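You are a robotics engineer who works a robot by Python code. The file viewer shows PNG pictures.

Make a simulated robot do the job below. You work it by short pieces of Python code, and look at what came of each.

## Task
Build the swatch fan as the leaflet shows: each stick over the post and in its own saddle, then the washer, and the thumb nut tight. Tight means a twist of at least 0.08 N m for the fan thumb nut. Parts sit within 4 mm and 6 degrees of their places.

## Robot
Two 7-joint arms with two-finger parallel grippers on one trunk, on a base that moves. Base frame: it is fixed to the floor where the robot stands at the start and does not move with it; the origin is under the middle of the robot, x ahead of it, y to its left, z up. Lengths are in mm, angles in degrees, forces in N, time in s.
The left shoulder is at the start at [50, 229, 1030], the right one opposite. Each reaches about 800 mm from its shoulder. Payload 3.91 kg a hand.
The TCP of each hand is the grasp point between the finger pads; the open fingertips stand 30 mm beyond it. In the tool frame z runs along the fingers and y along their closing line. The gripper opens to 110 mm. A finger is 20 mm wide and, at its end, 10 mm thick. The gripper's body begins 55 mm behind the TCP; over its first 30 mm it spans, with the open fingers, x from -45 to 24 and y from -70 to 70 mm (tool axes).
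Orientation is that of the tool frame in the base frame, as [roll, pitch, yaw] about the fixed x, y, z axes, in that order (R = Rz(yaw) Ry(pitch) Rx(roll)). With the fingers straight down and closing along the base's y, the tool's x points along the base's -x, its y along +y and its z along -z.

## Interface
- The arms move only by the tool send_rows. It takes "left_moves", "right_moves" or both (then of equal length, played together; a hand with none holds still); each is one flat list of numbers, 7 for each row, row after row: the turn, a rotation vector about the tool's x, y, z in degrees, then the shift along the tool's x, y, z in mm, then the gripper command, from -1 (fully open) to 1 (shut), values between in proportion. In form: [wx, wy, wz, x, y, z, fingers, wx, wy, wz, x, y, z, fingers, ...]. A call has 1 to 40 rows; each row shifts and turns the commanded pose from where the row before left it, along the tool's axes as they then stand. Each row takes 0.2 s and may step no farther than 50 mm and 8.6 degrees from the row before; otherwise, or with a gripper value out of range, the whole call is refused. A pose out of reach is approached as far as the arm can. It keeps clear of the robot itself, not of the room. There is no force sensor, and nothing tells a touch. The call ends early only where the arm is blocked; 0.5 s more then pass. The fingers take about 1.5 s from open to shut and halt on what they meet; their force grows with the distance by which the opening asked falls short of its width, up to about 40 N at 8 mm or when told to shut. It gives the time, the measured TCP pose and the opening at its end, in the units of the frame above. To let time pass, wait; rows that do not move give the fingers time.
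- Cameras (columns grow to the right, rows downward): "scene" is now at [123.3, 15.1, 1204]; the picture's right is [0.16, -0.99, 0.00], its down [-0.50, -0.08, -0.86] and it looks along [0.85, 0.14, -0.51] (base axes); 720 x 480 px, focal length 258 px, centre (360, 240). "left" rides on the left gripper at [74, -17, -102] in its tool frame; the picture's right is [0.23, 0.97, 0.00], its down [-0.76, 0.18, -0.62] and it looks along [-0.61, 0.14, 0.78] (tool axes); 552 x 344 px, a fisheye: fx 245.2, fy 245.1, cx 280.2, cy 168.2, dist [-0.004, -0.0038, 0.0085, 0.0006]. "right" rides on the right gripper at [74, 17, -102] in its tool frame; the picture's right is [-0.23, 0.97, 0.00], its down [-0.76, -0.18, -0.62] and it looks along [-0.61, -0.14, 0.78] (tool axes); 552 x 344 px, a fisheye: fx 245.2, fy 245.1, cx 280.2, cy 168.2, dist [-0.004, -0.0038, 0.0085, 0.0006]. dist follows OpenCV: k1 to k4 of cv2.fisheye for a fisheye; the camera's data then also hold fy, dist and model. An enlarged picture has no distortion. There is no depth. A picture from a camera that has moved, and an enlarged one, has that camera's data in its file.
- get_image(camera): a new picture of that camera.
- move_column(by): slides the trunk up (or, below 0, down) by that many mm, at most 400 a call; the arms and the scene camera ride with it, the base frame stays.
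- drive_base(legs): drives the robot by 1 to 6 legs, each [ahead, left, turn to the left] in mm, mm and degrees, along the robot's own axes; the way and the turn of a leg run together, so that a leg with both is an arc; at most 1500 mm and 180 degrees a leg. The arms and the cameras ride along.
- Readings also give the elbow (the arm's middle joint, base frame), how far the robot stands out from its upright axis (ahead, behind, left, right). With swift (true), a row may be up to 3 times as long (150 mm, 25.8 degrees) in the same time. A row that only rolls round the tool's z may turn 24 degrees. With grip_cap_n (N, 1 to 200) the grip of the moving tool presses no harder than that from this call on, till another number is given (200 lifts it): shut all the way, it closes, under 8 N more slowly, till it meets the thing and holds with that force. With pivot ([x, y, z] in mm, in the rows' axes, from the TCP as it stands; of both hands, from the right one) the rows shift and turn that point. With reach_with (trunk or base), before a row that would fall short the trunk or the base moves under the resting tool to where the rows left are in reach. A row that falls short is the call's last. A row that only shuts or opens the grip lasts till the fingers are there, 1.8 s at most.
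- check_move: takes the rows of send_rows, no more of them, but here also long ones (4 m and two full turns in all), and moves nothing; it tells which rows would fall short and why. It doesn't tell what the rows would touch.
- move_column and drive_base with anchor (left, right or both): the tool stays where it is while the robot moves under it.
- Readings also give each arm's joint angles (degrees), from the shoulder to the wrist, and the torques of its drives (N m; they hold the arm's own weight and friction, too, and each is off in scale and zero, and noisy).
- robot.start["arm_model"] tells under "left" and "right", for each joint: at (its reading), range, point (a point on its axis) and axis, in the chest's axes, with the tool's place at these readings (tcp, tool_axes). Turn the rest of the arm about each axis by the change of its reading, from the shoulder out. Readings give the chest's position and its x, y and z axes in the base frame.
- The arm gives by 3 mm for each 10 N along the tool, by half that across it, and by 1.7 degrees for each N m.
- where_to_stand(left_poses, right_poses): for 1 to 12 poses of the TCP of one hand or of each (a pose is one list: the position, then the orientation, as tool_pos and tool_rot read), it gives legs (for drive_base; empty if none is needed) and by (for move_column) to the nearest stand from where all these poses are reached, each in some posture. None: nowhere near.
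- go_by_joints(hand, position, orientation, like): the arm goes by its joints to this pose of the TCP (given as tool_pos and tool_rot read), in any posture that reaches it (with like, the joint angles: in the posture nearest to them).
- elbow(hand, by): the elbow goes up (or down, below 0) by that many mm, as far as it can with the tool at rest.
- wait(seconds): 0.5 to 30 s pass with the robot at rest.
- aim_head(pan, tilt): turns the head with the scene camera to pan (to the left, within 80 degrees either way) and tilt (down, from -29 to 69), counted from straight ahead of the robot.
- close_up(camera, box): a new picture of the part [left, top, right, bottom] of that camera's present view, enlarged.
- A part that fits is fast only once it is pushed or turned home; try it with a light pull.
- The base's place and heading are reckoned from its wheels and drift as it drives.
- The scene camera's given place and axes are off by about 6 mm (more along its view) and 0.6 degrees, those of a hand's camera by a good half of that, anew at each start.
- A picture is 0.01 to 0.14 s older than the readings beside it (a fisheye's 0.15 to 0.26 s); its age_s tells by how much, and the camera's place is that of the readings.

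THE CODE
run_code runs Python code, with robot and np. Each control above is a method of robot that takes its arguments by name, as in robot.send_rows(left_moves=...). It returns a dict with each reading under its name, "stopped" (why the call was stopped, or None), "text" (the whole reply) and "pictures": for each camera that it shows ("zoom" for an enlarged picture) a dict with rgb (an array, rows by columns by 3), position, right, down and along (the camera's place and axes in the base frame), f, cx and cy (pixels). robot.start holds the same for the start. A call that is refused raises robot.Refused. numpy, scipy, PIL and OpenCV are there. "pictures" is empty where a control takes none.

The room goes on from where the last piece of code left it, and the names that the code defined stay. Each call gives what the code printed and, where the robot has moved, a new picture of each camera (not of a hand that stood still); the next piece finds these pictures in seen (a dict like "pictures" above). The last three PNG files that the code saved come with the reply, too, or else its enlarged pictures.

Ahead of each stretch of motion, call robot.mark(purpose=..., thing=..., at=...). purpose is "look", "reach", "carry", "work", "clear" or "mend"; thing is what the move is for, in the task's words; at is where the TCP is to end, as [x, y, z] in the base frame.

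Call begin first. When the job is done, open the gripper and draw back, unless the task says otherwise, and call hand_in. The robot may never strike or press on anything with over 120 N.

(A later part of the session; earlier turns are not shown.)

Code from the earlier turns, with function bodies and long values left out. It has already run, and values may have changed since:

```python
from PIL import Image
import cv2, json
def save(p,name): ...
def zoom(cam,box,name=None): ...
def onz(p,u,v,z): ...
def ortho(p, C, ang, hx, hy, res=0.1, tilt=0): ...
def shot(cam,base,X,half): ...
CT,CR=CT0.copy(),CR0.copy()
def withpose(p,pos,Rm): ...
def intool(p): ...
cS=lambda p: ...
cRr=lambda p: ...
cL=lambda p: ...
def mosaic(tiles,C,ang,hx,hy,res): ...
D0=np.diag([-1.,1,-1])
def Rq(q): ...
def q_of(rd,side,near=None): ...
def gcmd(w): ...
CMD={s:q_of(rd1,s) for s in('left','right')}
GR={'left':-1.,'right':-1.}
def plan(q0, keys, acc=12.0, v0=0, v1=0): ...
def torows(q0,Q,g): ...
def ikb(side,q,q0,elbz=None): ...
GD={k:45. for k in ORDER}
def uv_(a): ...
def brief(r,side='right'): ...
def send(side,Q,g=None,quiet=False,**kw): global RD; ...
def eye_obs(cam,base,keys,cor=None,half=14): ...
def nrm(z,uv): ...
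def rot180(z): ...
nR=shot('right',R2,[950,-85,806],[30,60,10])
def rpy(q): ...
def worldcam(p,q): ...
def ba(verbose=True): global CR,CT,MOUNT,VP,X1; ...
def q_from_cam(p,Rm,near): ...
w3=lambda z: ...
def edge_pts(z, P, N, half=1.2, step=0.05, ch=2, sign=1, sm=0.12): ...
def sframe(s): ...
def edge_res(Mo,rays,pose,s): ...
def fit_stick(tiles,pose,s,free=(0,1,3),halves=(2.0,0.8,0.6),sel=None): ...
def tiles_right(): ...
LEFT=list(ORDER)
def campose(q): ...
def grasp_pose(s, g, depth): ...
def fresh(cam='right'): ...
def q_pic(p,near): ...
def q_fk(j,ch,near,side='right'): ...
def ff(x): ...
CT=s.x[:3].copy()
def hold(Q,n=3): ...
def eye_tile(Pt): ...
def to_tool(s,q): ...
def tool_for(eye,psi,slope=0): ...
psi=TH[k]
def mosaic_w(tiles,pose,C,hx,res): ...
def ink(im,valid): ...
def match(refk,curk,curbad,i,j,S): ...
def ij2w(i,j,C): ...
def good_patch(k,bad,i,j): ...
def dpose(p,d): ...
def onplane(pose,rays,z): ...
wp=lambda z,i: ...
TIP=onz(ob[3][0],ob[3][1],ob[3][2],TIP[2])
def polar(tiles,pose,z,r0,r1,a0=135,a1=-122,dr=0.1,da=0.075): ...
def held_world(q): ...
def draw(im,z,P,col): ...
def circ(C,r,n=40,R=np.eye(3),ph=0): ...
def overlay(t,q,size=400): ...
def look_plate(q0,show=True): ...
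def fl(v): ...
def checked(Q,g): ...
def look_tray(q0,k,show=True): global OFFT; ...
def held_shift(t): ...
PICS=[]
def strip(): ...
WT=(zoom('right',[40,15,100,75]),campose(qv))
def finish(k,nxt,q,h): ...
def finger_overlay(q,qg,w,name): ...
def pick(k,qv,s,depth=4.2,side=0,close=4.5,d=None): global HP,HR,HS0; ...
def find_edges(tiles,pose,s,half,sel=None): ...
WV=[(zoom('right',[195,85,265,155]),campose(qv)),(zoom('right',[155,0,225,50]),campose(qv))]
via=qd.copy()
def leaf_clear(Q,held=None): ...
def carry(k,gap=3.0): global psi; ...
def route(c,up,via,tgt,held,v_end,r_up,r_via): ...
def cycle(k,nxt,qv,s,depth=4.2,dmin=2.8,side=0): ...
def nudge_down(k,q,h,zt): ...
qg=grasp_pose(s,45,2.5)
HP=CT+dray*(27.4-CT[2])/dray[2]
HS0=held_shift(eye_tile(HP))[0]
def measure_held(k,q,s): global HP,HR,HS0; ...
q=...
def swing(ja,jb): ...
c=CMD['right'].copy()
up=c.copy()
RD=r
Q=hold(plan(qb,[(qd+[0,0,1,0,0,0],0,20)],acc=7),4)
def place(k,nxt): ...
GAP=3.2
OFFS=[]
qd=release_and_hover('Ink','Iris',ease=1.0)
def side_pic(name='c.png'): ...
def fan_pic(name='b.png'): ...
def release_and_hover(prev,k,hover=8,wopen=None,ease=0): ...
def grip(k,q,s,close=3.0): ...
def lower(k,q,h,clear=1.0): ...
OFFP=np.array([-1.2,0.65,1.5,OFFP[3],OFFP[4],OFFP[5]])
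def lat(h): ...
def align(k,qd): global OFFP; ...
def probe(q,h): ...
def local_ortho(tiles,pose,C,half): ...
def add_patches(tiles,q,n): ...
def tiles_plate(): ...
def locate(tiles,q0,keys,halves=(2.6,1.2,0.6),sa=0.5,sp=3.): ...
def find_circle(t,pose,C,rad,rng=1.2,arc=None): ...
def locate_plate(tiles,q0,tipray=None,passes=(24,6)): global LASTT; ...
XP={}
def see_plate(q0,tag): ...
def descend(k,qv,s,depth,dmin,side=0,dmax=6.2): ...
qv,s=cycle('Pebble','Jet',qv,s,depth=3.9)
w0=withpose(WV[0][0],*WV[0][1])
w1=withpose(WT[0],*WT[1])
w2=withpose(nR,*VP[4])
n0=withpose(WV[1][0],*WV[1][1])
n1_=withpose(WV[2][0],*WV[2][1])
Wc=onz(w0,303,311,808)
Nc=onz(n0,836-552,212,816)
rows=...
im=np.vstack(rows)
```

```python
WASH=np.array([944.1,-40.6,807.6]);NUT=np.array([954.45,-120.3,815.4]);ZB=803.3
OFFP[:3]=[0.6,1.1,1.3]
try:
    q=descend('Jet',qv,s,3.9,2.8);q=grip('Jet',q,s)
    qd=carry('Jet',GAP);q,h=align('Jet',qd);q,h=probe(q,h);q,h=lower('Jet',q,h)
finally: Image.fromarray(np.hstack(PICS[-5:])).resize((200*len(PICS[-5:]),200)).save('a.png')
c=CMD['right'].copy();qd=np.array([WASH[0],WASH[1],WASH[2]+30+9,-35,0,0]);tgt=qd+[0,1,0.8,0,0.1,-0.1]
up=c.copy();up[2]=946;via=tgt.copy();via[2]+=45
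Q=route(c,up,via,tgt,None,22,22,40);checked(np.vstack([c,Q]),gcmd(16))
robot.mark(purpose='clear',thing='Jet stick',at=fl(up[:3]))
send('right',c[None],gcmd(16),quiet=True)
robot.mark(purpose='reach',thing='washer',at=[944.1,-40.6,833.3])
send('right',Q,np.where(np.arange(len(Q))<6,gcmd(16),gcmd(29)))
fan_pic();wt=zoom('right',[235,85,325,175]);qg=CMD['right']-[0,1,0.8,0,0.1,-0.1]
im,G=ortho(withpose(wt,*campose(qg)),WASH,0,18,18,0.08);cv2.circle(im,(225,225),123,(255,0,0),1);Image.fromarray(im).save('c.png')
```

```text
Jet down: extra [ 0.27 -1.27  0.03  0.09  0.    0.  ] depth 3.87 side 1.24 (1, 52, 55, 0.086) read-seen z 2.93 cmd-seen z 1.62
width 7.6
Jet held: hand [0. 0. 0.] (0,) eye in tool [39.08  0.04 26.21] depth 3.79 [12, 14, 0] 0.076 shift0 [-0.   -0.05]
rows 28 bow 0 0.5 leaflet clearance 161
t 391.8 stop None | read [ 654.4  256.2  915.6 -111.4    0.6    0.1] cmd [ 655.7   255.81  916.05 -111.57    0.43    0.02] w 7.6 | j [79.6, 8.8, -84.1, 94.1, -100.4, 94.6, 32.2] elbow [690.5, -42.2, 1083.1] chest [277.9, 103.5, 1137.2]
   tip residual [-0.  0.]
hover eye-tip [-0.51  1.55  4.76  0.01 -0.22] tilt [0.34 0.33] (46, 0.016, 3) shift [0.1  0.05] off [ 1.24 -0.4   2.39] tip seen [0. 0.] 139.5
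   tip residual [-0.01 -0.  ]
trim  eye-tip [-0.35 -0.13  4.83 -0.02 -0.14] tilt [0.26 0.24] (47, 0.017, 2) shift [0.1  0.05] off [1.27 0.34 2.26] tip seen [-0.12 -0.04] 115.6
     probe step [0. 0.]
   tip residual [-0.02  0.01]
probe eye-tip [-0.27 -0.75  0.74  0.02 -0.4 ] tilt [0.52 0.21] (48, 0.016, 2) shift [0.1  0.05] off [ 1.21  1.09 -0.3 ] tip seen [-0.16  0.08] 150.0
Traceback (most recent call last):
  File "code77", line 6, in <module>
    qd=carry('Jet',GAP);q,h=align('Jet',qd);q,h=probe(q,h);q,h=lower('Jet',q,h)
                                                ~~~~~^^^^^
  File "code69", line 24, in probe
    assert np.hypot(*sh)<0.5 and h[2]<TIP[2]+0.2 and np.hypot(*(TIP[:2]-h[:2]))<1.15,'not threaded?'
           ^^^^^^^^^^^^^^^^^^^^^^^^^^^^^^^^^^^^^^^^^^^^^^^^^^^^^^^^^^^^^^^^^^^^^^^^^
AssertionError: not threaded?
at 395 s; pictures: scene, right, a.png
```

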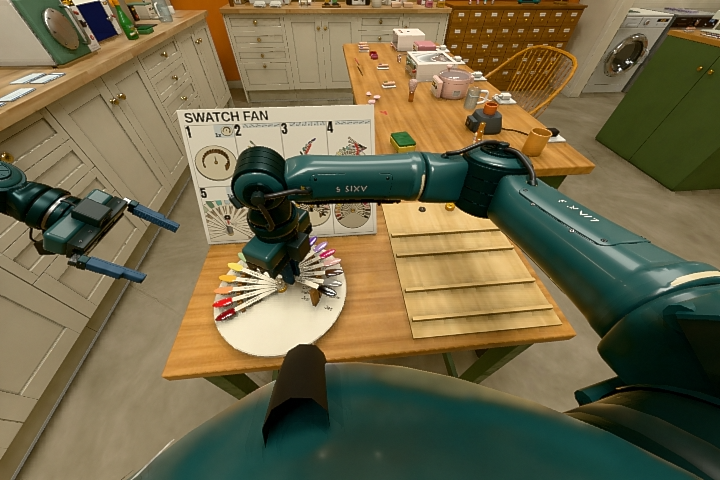

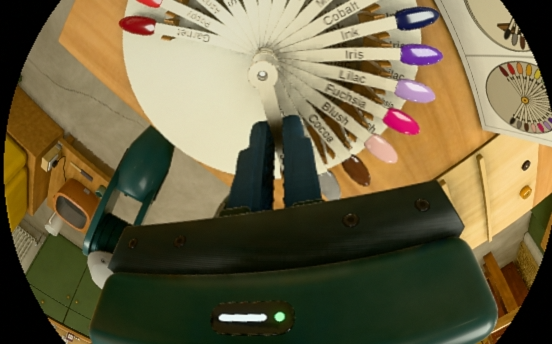

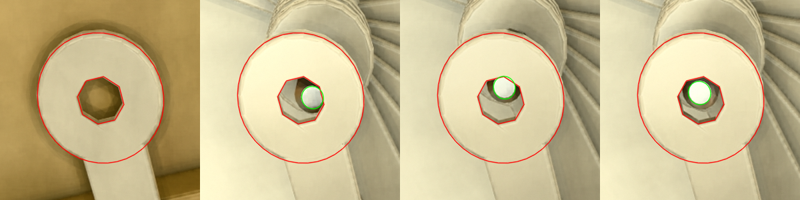

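```python
d=np.array([0.2,0.7,0,0,0,0]);c=CMD['right']
send('right',hold(np.array([c+d*0.6,c+d]),3),quiet=True);q,h,sh=see_plate(q+d,'trim ')
Image.fromarray(PICS[-1]).save('a.png')
L5=fresh('left');l5=shot('left',L5,[665,280,878],[25,10,12]);Image.fromarray(rot180(l5)).save('b.png')
```

```text
tip residual [-0.02  0.01]
trim  eye-tip [ 0.04 -0.62 -0.57 -0.02 -0.29] tilt [0.41 0.24] (48, 0.014, 2) shift [0.1  0.05] off [1.12 1.6  0.94] tip seen [-0.12  0.  ] 150.0
at 396 s; pictures: scene, a.png, b.png
```

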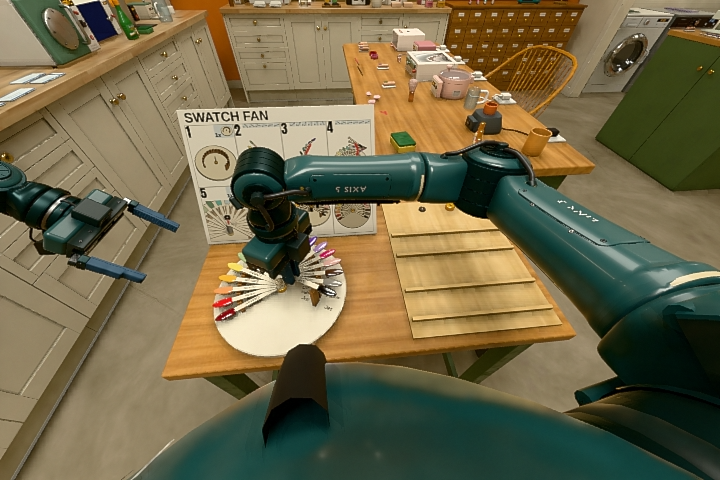

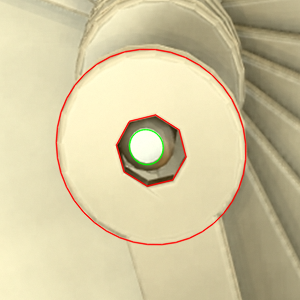

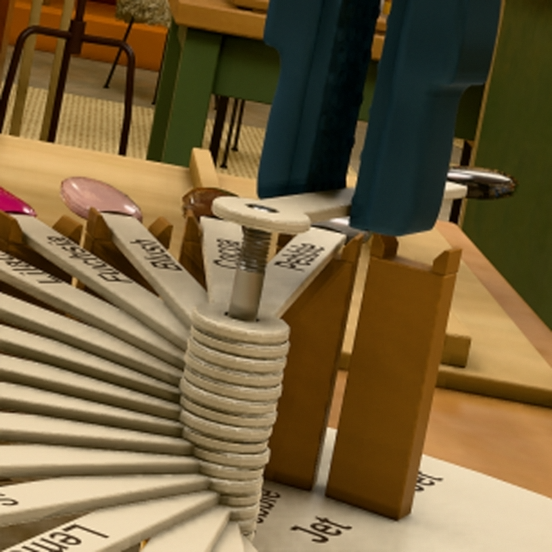

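```python
OFFS[:]=[np.array([1.15,1.55,1.5]),OFFS[-1]]
try: q,h=lower('Jet',q,h)
finally: Image.fromarray(PICS[-1][::2,::2]).save('a.png')
c=CMD['right'].copy();qd=np.array([WASH[0],WASH[1],WASH[2]+30+9,-35,0,0]);tgt=qd+[0,1,0.8,0,0.1,-0.1]
up=c.copy();up[2]=946;via=tgt.copy();via[2]+=45
Q=route(c,up,via,tgt,None,22,22,40);checked(np.vstack([c,Q]),gcmd(16))
robot.mark(purpose='clear',thing='Jet stick',at=fl(up[:3]))
send('right',c[None],gcmd(16),quiet=True)
robot.mark(purpose='reach',thing='washer',at=[944.1,-40.6,833.3])
send('right',Q,np.where(np.arange(len(Q))<6,gcmd(16),gcmd(29)))
fan_pic();wt=zoom('right',[235,85,325,175]);qg=CMD['right']-[0,1,0.8,0,0.1,-0.1]
im,G=ortho(withpose(wt,*campose(qg)),WASH,0,18,18,0.08);cv2.circle(im,(225,225),123,(255,0,0),1);Image.fromarray(im).save('c.png')
```

```text
tip residual [-0.01  0.03]
down  eye-tip [ -0.06   0.36 -12.75  -0.01  -0.33] tilt [0.45 0.32] (50, 0.02, 3) shift [0.15 0.1 ] off [1.23 1.23 1.87] tip seen [-0.04  0.12] 149.7
  above its seat 1.66
rows 25 bow 70 0.88 leaflet clearance 44
t 403.7 stop None | read [943.6 -40.4 849.5 -34.8   0.2  -0.1] cmd [944.1 -39.6 847.4 -35.    0.1  -0.1] w 29.0 | j [77.1, 35.3, -83.6, 51.9, -97.5, 82.8, -112.3] elbow [684.6, -182.5, 1081.4] chest [277.9, 103.5, 1137.2]
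at 404 s; pictures: scene, right, a.png, b.png, c.png
```

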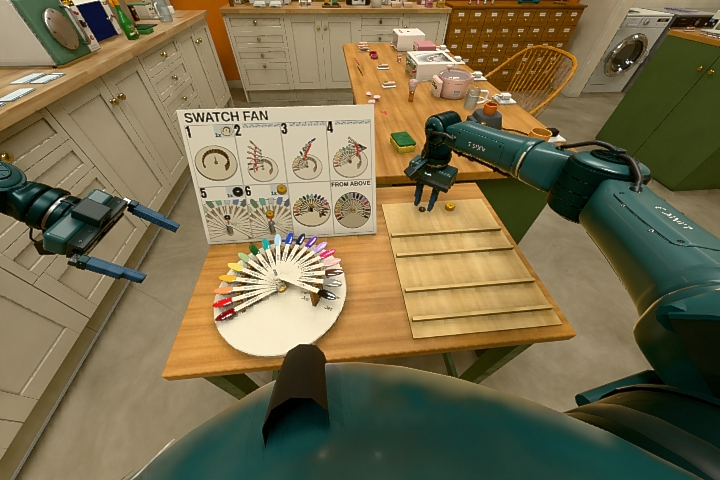

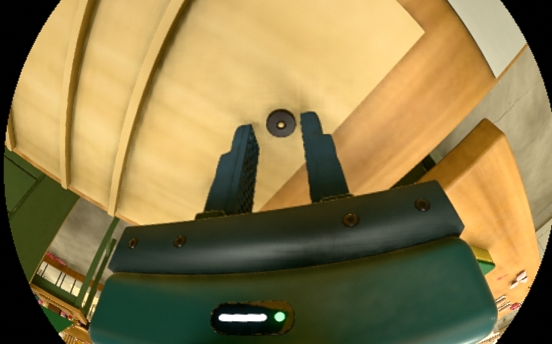

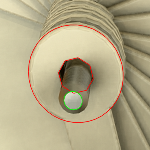

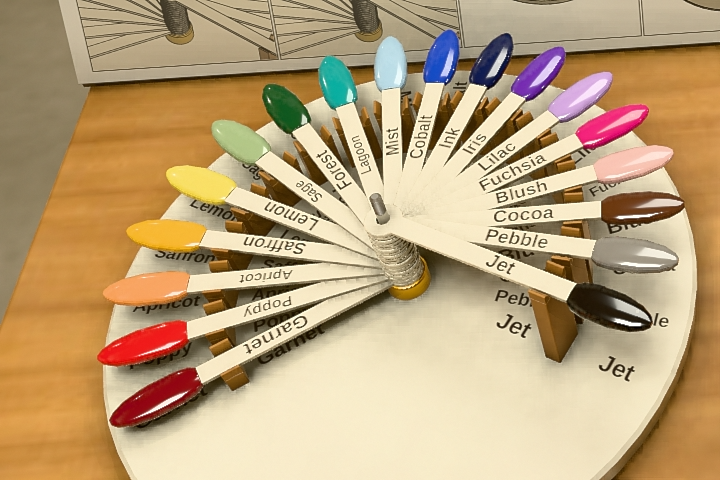

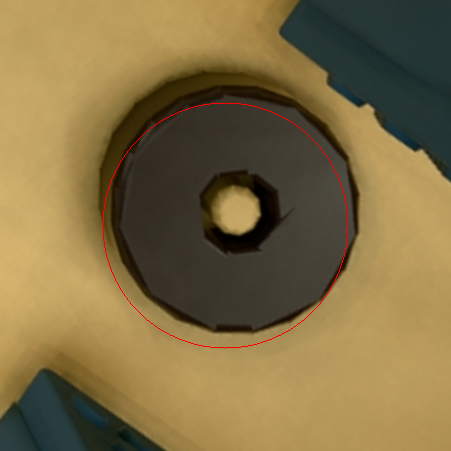

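```python
d=np.array([0.8,1.2,-14.5,0,0,0]);c=CMD['right']
send('right',hold(plan(c,[(c+d*[1,1,0.3,1,1,1],3,5),(c+d,0,4)],acc=3),3))
wt=zoom('right',[245,95,325,175]);ZW=30-(WASH[2]-ZB)
imA=ortho(intool(wt),[0,0,ZW],0,16,16,0.07)[0];cv2.circle(imA,(229,229),141,(255,0,0),1)
r=send('right',hold(CMD['right'][None],2),gcmd(14.5))
wt=zoom('right',[245,95,325,175]);imB=ortho(intool(wt),[0,0,ZW],0,16,16,0.07)[0];cv2.circle(imB,(229,229),141,(255,0,0),1);cv2.circle(imB,(229,229),42,(255,0,0),1)
Image.fromarray(np.hstack([imA,imB])).save('a.png')
S=fresh('scene');z=shot('scene',cS(S),WASH,[25,30,15]);save(z,'b.png')
```

```text
t 405.6 stop None | read [945.1 -37.  836.5 -34.8   0.1   0. ] cmd [944.9 -38.4 832.9 -35.    0.1  -0.1] w 28.9 | j [76.0, 33.9, -83.7, 49.7, -97.7, 81.3, -113.1] elbow [684.1, -180.5, 1072.9] chest [277.6, 103.5, 1137.2]
t 406.6 stop None | read [945.  -37.1 836.6 -34.7   0.   -0. ] cmd [944.9 -38.4 832.9 -35.    0.1  -0.1] w 18.7 | j [76.0, 34.0, -83.8, 49.9, -97.8, 81.2, -112.9] elbow [684.1, -180.5, 1072.9] chest [277.5, 103.5, 1137.2]
at 407 s; pictures: scene, right, a.png, b.png
```

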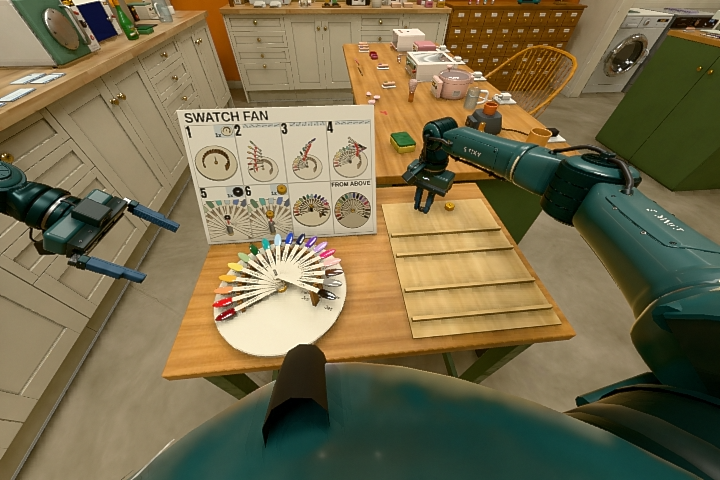

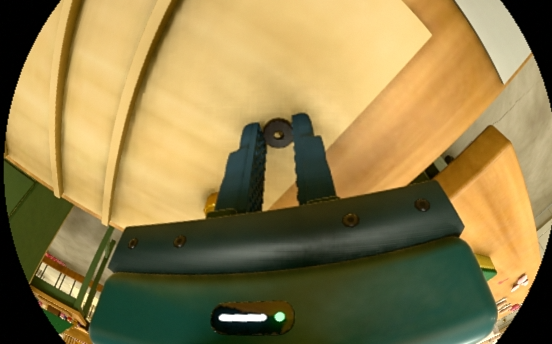

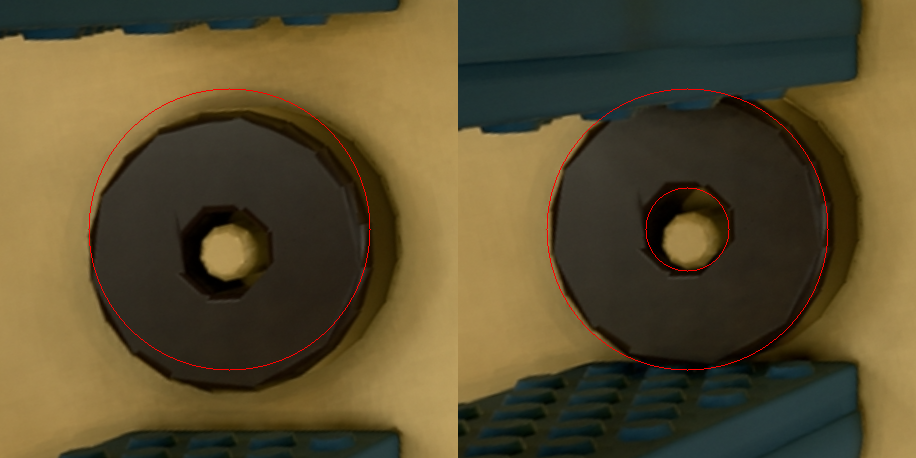

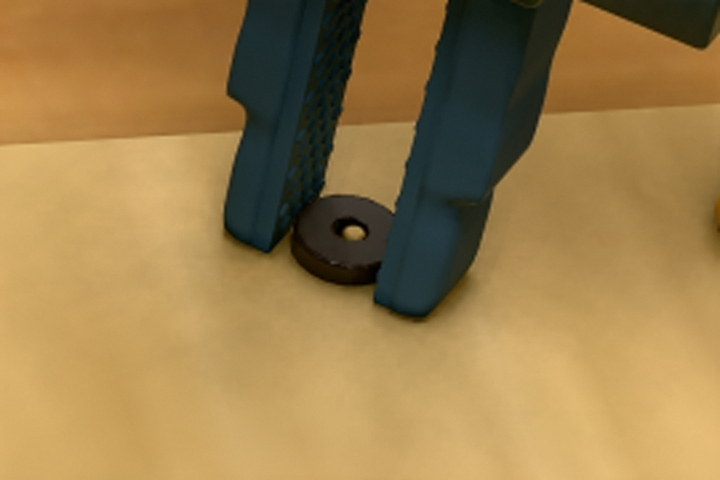

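```python
HP=np.array([0.1,0.0,25.7]);HR=D0.copy();TW=4.3;psi=-70.
def see_round(q0,tag,rad,under,usetip=True):
    T=tiles_plate();q,info=locate_plate(T,q0);et=zoom('right',[235,80,325,170]);pose=campose(q);note=''
    if usetip:
        dt,sc=find_circle(et,pose,TIP,1.5,rng=1.0);note='tip seen %s %s'%(dt,sc)
        if sc>100 and np.abs(dt).max()<0.95: q,info=locate_plate(T,q,(TIP+np.r_[dt,0]-pose[0])@pose[1],passes=(6,));add_patches(T,q,18)
    R=Rq(q);top=q[:3]+R@HP;bot=q[:3]+R@(HP+[0,0,under])
    print(tag,'underside-tip',bot-TIP,'psi',round(q[3],2),'tilt',q[4:],info,'off',(CMD['right']-q)[:3],note)
    z=withpose(et,*campose(q));im=np.asarray(et['rgb']).astype(np.uint8).copy();draw(im,z,circ(top,rad,40),(255,0,0));draw(im,z,circ(top,3.1,24),(255,0,0));draw(im,z,circ(TIP,1.5),(0,255,0));PICS.append(im)
    OFFS.append((CMD['right']-q)[:3]);return q,bot
OFFP=np.array([0.3,1.0,1.3,0,0.05,-0.1])
qd=tool_for(TIP+14*uv_(psi)+[0,0,5+TW],psi);c=CMD['right'].copy();tgt=qd+OFFP
up=c.copy();up[2]=915;via=tgt.copy();via[2]+=18;via[:3]+=25*uv_(psi)
Q=route(c,up,via,tgt,None,14,45,20);checked(Q,GR['right'])
robot.mark(purpose='carry',thing='washer',at=[float(TIP[0]),float(TIP[1]),899.5])
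send('right',Q);PICS.clear();OFFS.clear()
q,bot=see_round(qd,'near',9.85,TW);Image.fromarray(PICS[-1]).save('a.png')
def post_pic(name='b.png',z=878):
    L5=fresh('left');l5=shot('left',L5,[669,291,z],[22,10,16]);Image.fromarray(rot180(l5)).save(name);return l5
l5=post_pic()
```

```text
rows 24 bow 40 0.25 leaflet clearance 36
t 412.3 stop None | read [673.4 277.7 917.9 -69.8  -0.1  -0.1] cmd [674.58 278.86 919.22 -70.     0.05  -0.1 ] w 18.7 | j [81.0, 5.1, -84.8, 85.6, -99.3, 93.7, -14.0] elbow [687.9, -22.6, 1093.5] chest [276.9, 103.9, 1139.9]
near underside-tip [  4.93 -14.8    3.6 ] psi -69.86 tilt [-0.17  0.05] (69, 0.017, 3) off [0.21 2.57 2.7 ] tip seen [ 0.12 -0.08] 68.7
at 412 s; pictures: scene, right, a.png, b.png
```

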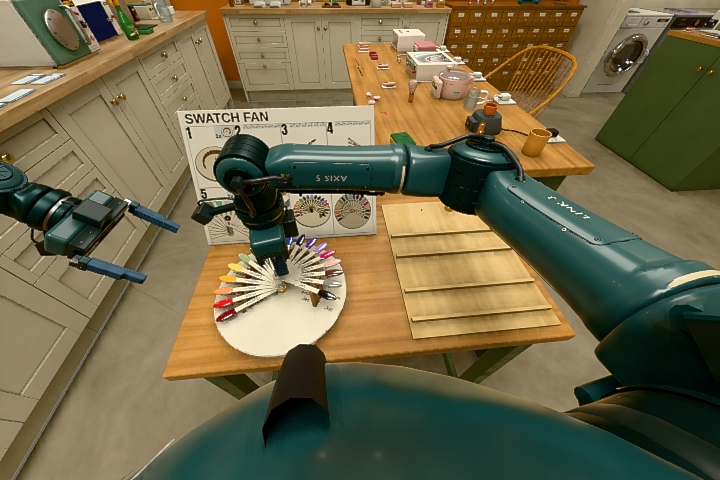

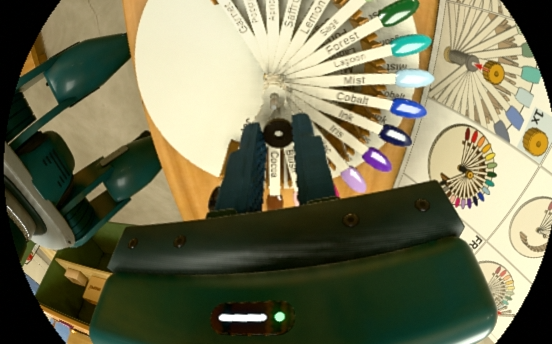

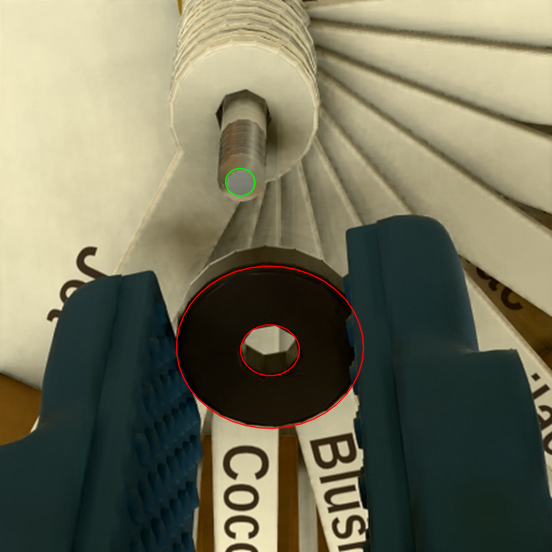

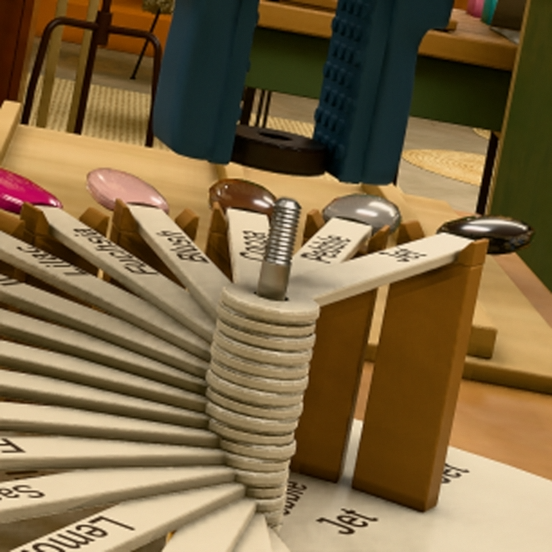

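```python
OFFS.insert(0,np.array([0.3,1.0,1.3]))
def step_to(bot,gap,w=0.7):
    d=TIP+[0,0,gap]-bot+w*(np.mean(OFFS,0)-OFFS[-1]);return np.r_[d,0,0,0]
d=step_to(bot,2.4);c=CMD['right']
send('right',hold(plan(c,[(c+d,0,5)],acc=3),3),quiet=True)
q,bot=see_round(q+d,'over',9.85,TW,usetip=False)
if np.hypot(*(bot-TIP)[:2])>0.9:
    d=step_to(bot,1.8);c=CMD['right'];send('right',hold(np.array([c+0.6*d,c+d]),3),quiet=True);q,bot=see_round(q+d,'trim',9.85,TW,usetip=False)
Image.fromarray(PICS[-1][200:480,130:410]).save('a.png');l5=post_pic()
```

```text
over underside-tip [-1.06  0.88  1.16] psi -69.87 tilt [-0.1   0.04] (75, 0.021, 7) off [1.29 1.17 3.45] 
trim underside-tip [-0.03 -0.16  1.24] psi -69.87 tilt [-0.09  0.06] (74, 0.021, 6) off [0.84 1.63 3.33]
at 415 s; pictures: scene, right, a.png, b.png
```

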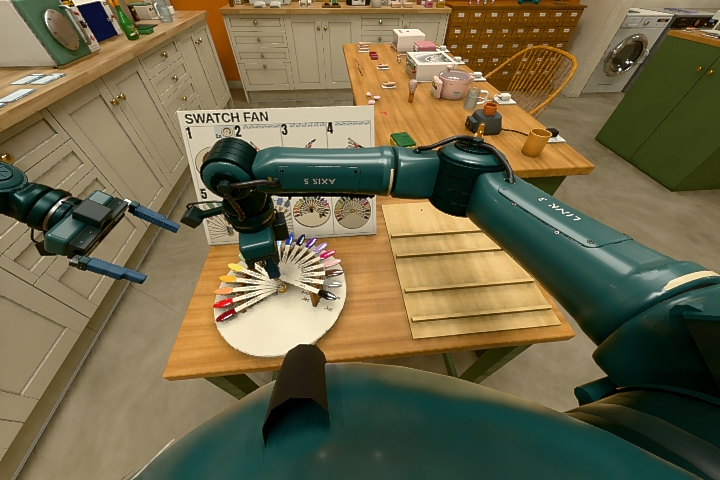

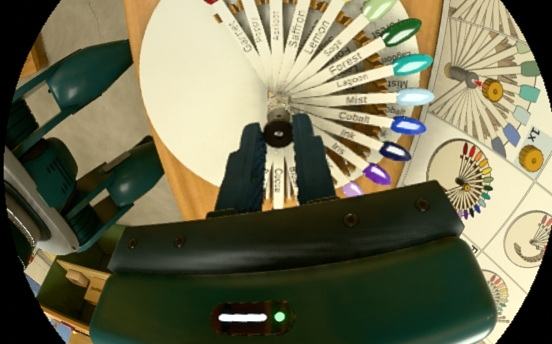

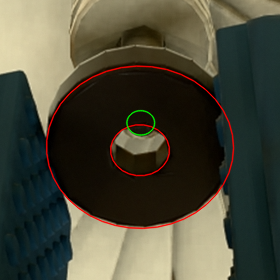

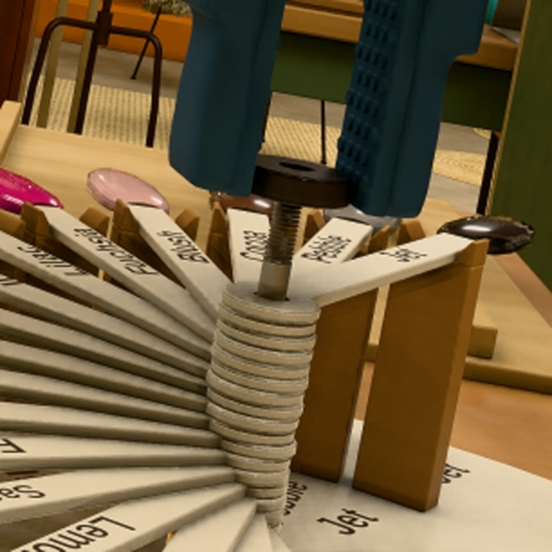

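```python
d=np.array([0,0,-6.,0,0,0]);c=CMD['right']
send('right',hold(np.array([c+d*f for f in(0.12,0.32,0.56,0.8,1)]),3),quiet=True);q,bot=see_round(q+d,'probe',9.85,TW)
ok=bot[2]-TIP[2]<-3 and np.hypot(*(bot-TIP)[:2])<1.0
if ok:
    d=step_to(bot,868.5+1.3-TIP[2]);d[2]=868.5+1.3-bot[2];d[:2]*=0.7;c=CMD['right'];print(d)
    send('right',hold(plan(c,[(c+d,0,3)],acc=2),2),quiet=True);q,bot=see_round(q+d,'down',9.85,TW);print('above Jet',bot[2]-868.5)
Image.fromarray(np.hstack([p[200:480,130:410] for p in PICS[-2:]])).save('a.png');l5=post_pic()
```

```text
tip residual [ 0.04 -0.01]
probe underside-tip [-0.28  0.06 -2.89] psi -69.92 tilt [-0.35 -0.02] (75, 0.026, 7) off [1.1  1.27 1.46] tip seen [ 0.12 -0.2 ] 149.5
at 417 s; pictures: scene, right, a.png, b.png
```

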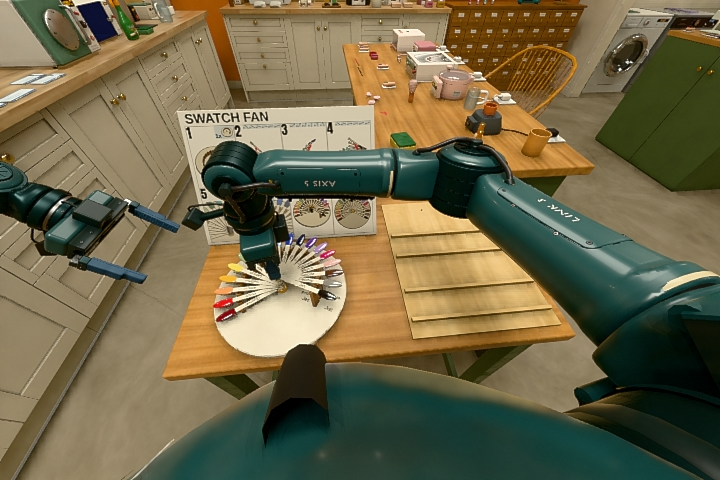

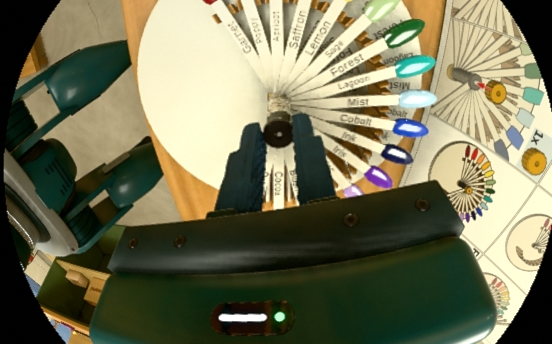

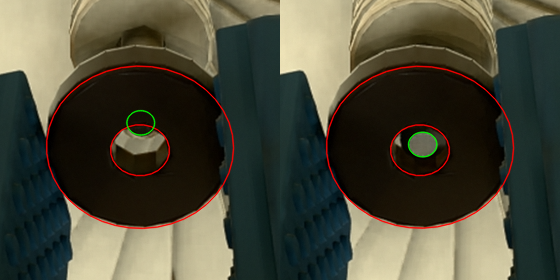

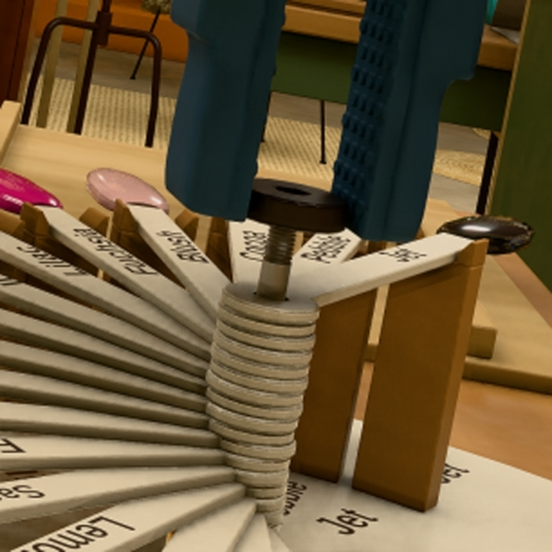

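```python
d=np.array([0.1,0,-10.6,0,0,0]);c=CMD['right']
send('right',hold(plan(c,[(c+d,0,3)],acc=2),3),quiet=True);q,bot=see_round(q+d,'down',9.85,TW);print('underside z',bot[2])
Image.fromarray(PICS[-1][200:480,130:410]).save('a.png');l5=post_pic()
```

```text
tip residual [ 0.06 -0.01]
down underside-tip [ -0.26   0.14 -12.67] psi -69.92 tilt [-0.33  0.01] (80, 0.029, 9) off [1.19 1.21 0.64] tip seen [ 0.16 -0.16] 110.5
underside z 870.24795679495
at 419 s; pictures: scene, right, a.png, b.png
```

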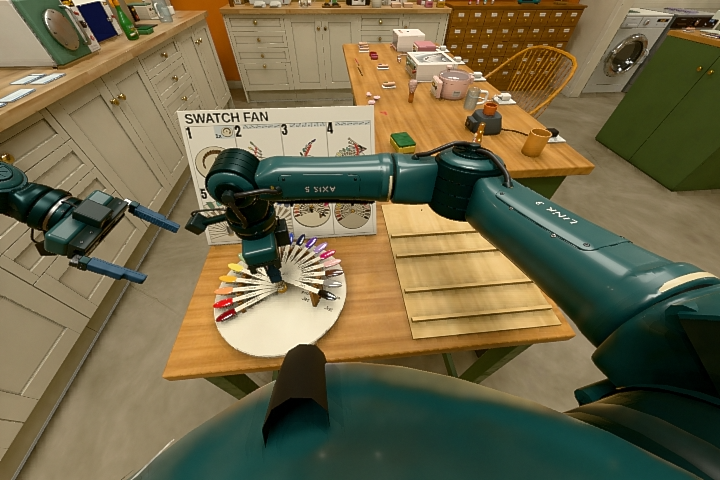

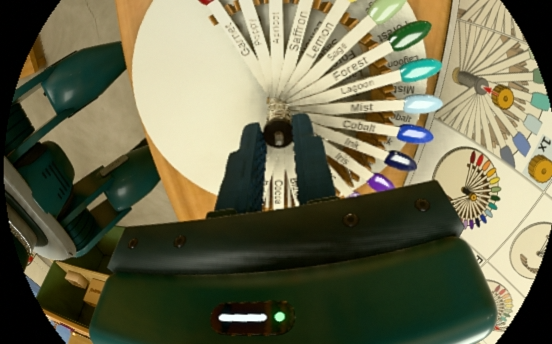

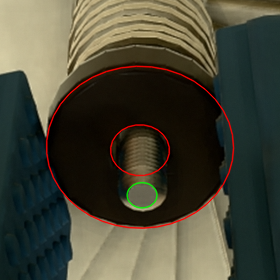

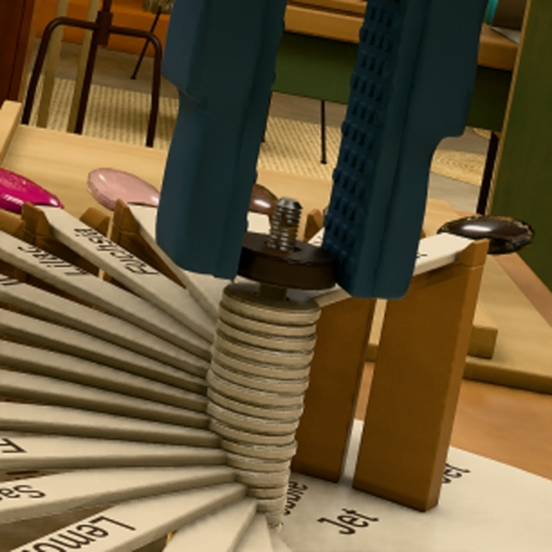

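```python
c=CMD['right'].copy();qd=np.array([NUT[0],NUT[1],NUT[2]+30+7,-5,0,0]);OFFN=np.array([-0.3,0.3,0.8,-0.1,0.1,-0.1]);tgt=qd+OFFN
up=c.copy();up[2]=946;via=tgt.copy();via[2]+=45
Q=route(c,up,via,tgt,None,22,22,40);checked(np.vstack([c,Q]),gcmd(26))
robot.mark(purpose='clear',thing='washer',at=fl(up[:3]))
send('right',c[None],gcmd(26),quiet=True)
robot.mark(purpose='reach',thing='thumb nut',at=[954.5,-120.3,836])
send('right',Q,np.where(np.arange(len(Q))<5,gcmd(26),gcmd(35)))
l5=post_pic();wt=zoom('right',[225,75,335,185]);qg=CMD['right']-OFFN
im,G=ortho(withpose(wt,*campose(qg)),NUT,0,20,20,0.08);cv2.circle(im,(250,250),140,(255,0,0),1);cv2.circle(im,(250,250),38,(255,0,0),1);Image.fromarray(im).save('a.png')
z=fan_pic('c.png')
```

```text
rows 26 bow 40 0.75 leaflet clearance 50
t 425.6 stop None | read [ 952.3 -118.1  855.5   -5.     0.1   -0.4] cmd [ 954.15 -120.    853.2    -5.1     0.1    -0.1 ] w 34.8 | j [77.1, 41.7, -83.2, 49.1, -96.5, 82.5, -151.3] elbow [672.3, -217.9, 1087.6] chest [276.9, 103.9, 1139.9]
at 426 s; pictures: scene, right, b.png, a.png, c.png
```

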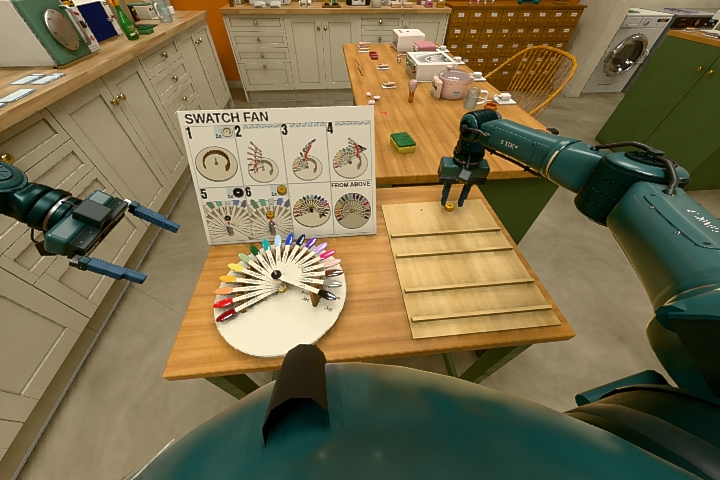

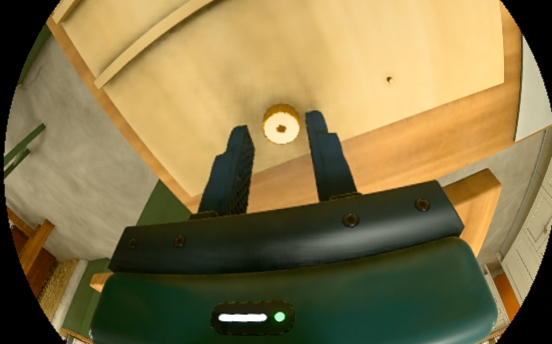

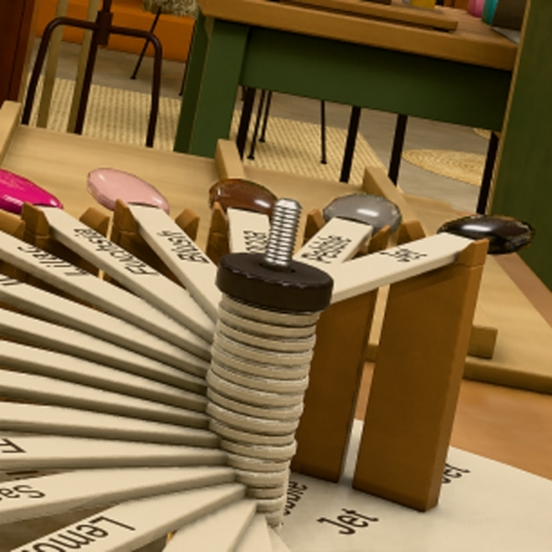

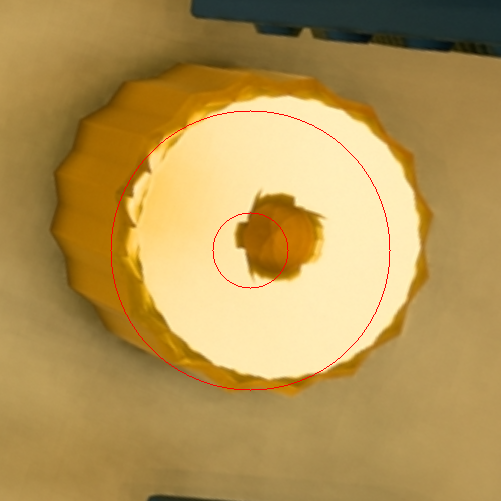

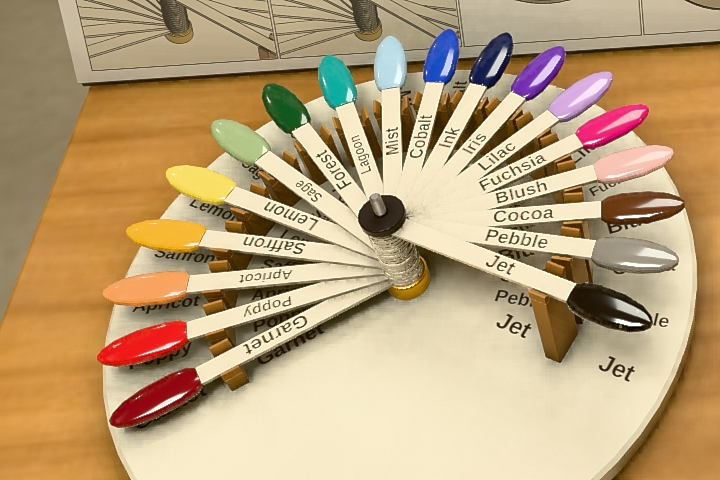

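```python
d=np.array([2.2,1.0,-16.5,0,0,0]);c=CMD['right']
send('right',hold(plan(c,[(c+d*[1,1,0.3,1,1,1],3,5),(c+d,0,4)],acc=3),3))
def nut_fit(t,z0=20.):
    best=None
    for zt_ in np.arange(z0-4,z0+4.01,0.25):
        x0=(CT[:2]+(np.array([0,0.])-CT[:2])*(zt_-CT[2])/(z0-CT[2]))
        dt,sc=find_circle(t,(CT,CR),[*x0,zt_],RN,rng=2.5,arc=np.r_[-50:51:5,130:231:5])
        if best is None or sc>best[0]: best=(sc,np.r_[x0+dt,zt_])
    return best
sc=[(find_circle(n0,WV[1][1],[954.5,-120.15,816.2],r_,rng=0.8)[1],round(r_,2)) for r_ in np.arange(10.9,11.6,0.05)];RN=max(sc)[1];print(sc)
wt=zoom('right',[235,95,325,185]);imA=ortho(intool(wt),[0,0,20],0,18,18,0.08)[0];cv2.circle(imA,(225,225),int(RN/0.08),(255,0,0),1);print(nut_fit(wt))
Image.fromarray(imA).save('a.png')
S=fresh('scene');z=shot('scene',cS(S),NUT,[25,30,15]);save(z,'b.png')
```

```text
t 427.5 stop None | read [ 954.8 -120.1  838.7   -5.     0.1   -0.4] cmd [ 956.35 -119.    836.7    -5.1     0.1    -0.1 ] w 34.8 | j [75.7, 40.2, -83.3, 46.0, -96.5, 80.7, -152.9] elbow [675.3, -212.8, 1078.5] chest [276.9, 103.9, 1139.9]
[(np.float64(68.3), np.float64(10.9)), (np.float64(74.8), np.float64(10.95)), (np.float64(88.0), np.float64(11.0)), (np.float64(113.8), np.float64(11.05)), (np.float64(132.6), np.float64(11.1)), (np.float64(140.5), np.float64(11.15)), (np.float64(143.0), np.float64(11.2)), (np.float64(145.0), np.float64(11.25)), (np.float64(142.7), np.float64(11.3)), (np.float64(132.3), np.float64(11.35)), (np.float64(114.1), np.float64(11.4)), (np.float64(105.1), np.float64(11.45)), (np.float64(97.9), np.float64(11.5)), (np.float64(93.5), np.float64(11.55))]
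(np.float64(136.7), array([ 0.61,  1.63, 20.75]))
at 428 s; pictures: scene, right, a.png, b.png
```

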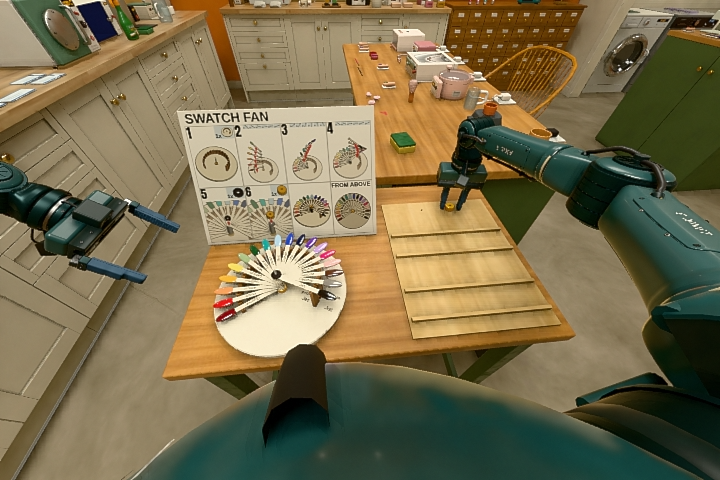

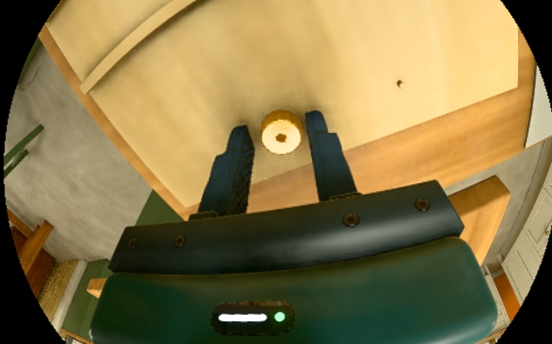

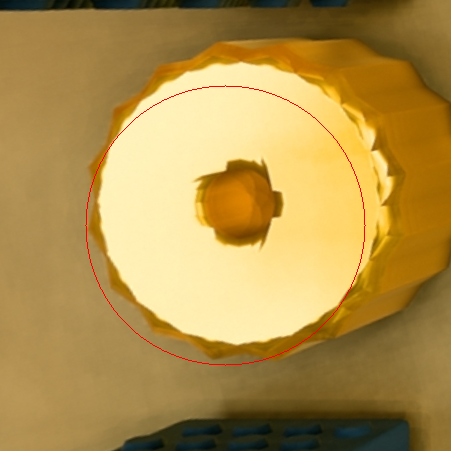

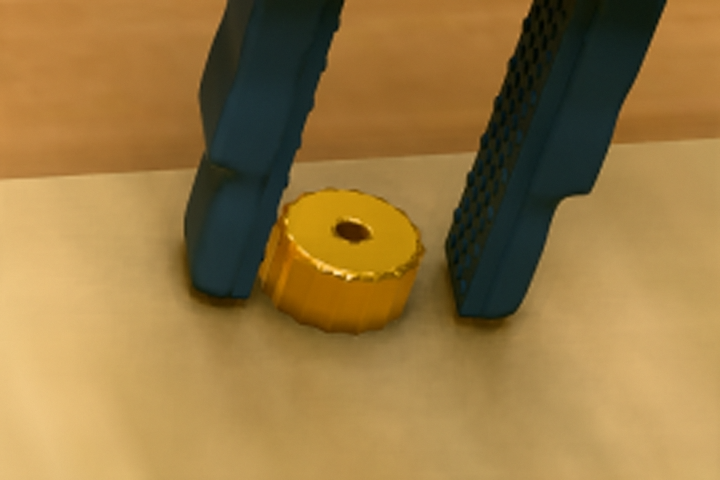

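```python
d=np.array([-0.35,1.4,-0.3,0,0,0]);c=CMD['right']
r=send('right',hold(np.array([c+0.6*d,c+d]),4),[gcmd(w) for w in(31,28,26,19.5,19.5,19.5)])
wt=zoom('right',[235,95,325,185]);sc,NP=nut_fit(wt);print(sc,NP)
imA=ortho(intool(wt),NP,0,18,18,0.08)[0];cv2.circle(imA,(225,225),int(RN/0.08),(255,0,0),1);Image.fromarray(imA).save('a.png')
```

```text
t 429.2 stop None | read [ 955.8 -118.   839.    -4.9   -0.1   -0.3] cmd [ 956.  -117.6  836.4   -5.1    0.1   -0.1] w 24.5 | j [75.6, 40.1, -83.2, 46.1, -96.5, 80.6, -152.8] elbow [675.5, -209.0, 1081.3] chest [276.7, 103.9, 1139.9]
127.0 [ 0.67 -0.06 20.25]
at 429 s; pictures: scene, right, a.png
```

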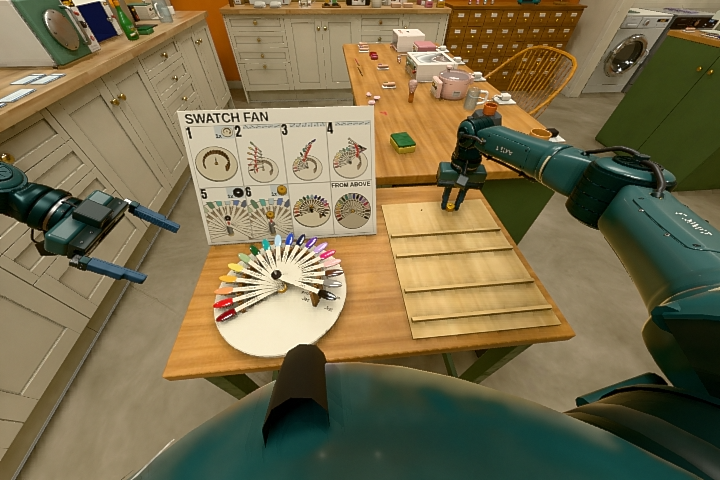

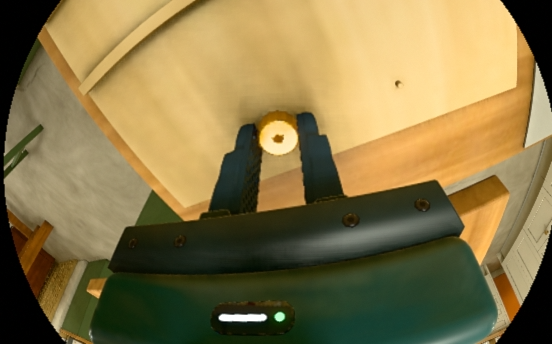

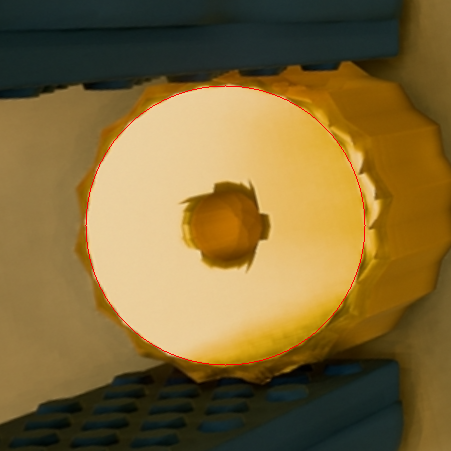

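```python
TA,qA=LASTT,q.copy()
HP=NP.copy();HR=D0.copy();TN=13.;psi=74.
OFFP=np.array([-0.5,0.3,1.5,0,0.05,-0.05])
qd=tool_for(TIP-30*uv_(psi)+[0,0,5+TN],psi);c=CMD['right'].copy();tgt=qd+OFFP
up=c.copy();up[2]=915;via=tgt.copy();via[2]+=14;via[:3]-=35*uv_(psi);via[3]-=6
Q=route(c,up,via,tgt,None,14,40,20);checked(Q,GR['right'])
robot.mark(purpose='carry',thing='thumb nut',at=[float(TIP[0]),float(TIP[1]),915.])
r=send('right',Q);print([l for l in r['text'].split('\n') if 'allow' in l])
TB=tiles_plate();qB,info=locate_plate(TB,qd);print(qB,info,'off',CMD['right']-qB)
et=zoom('right',[240,105,330,195]);print(find_circle(et,campose(qB),TIP,1.5,rng=1.5))
z=withpose(et,*campose(qB));im=np.asarray(et['rgb']).astype(np.uint8).copy();draw(im,z,circ(qB[:3]+Rq(qB)@HP,RN),(255,0,0));draw(im,z,circ(TIP,1.5),(0,255,0));Image.fromarray(im).save('a.png')
l5=post_pic(z=886)
```

```text
rows 27 bow 0 0.5 leaflet clearance 56
t 435.5 stop None | read [660.8 260.3 921.8  73.9   0.1  -0. ] cmd [660.82 263.23 922.67  74.     0.05  -0.05] w 24.5 | j [84.2, 8.0, -87.4, 91.7, -95.6, 92.0, -154.0] elbow [689.5, -34.9, 1104.0] chest [277.6, 103.5, 1134.1]
["right joints allow a turn about the tool's z of: [330.0, -10.0]"]
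[659.79 261.73 921.45  73.78   0.27  -0.35] (28, 0.052, 4) off [ 1.03  1.5   1.22  0.22 -0.22  0.3 ]
(array([-0.18,  0.7 ]), np.float64(75.5))
at 436 s; pictures: scene, right, a.png, b.png
```

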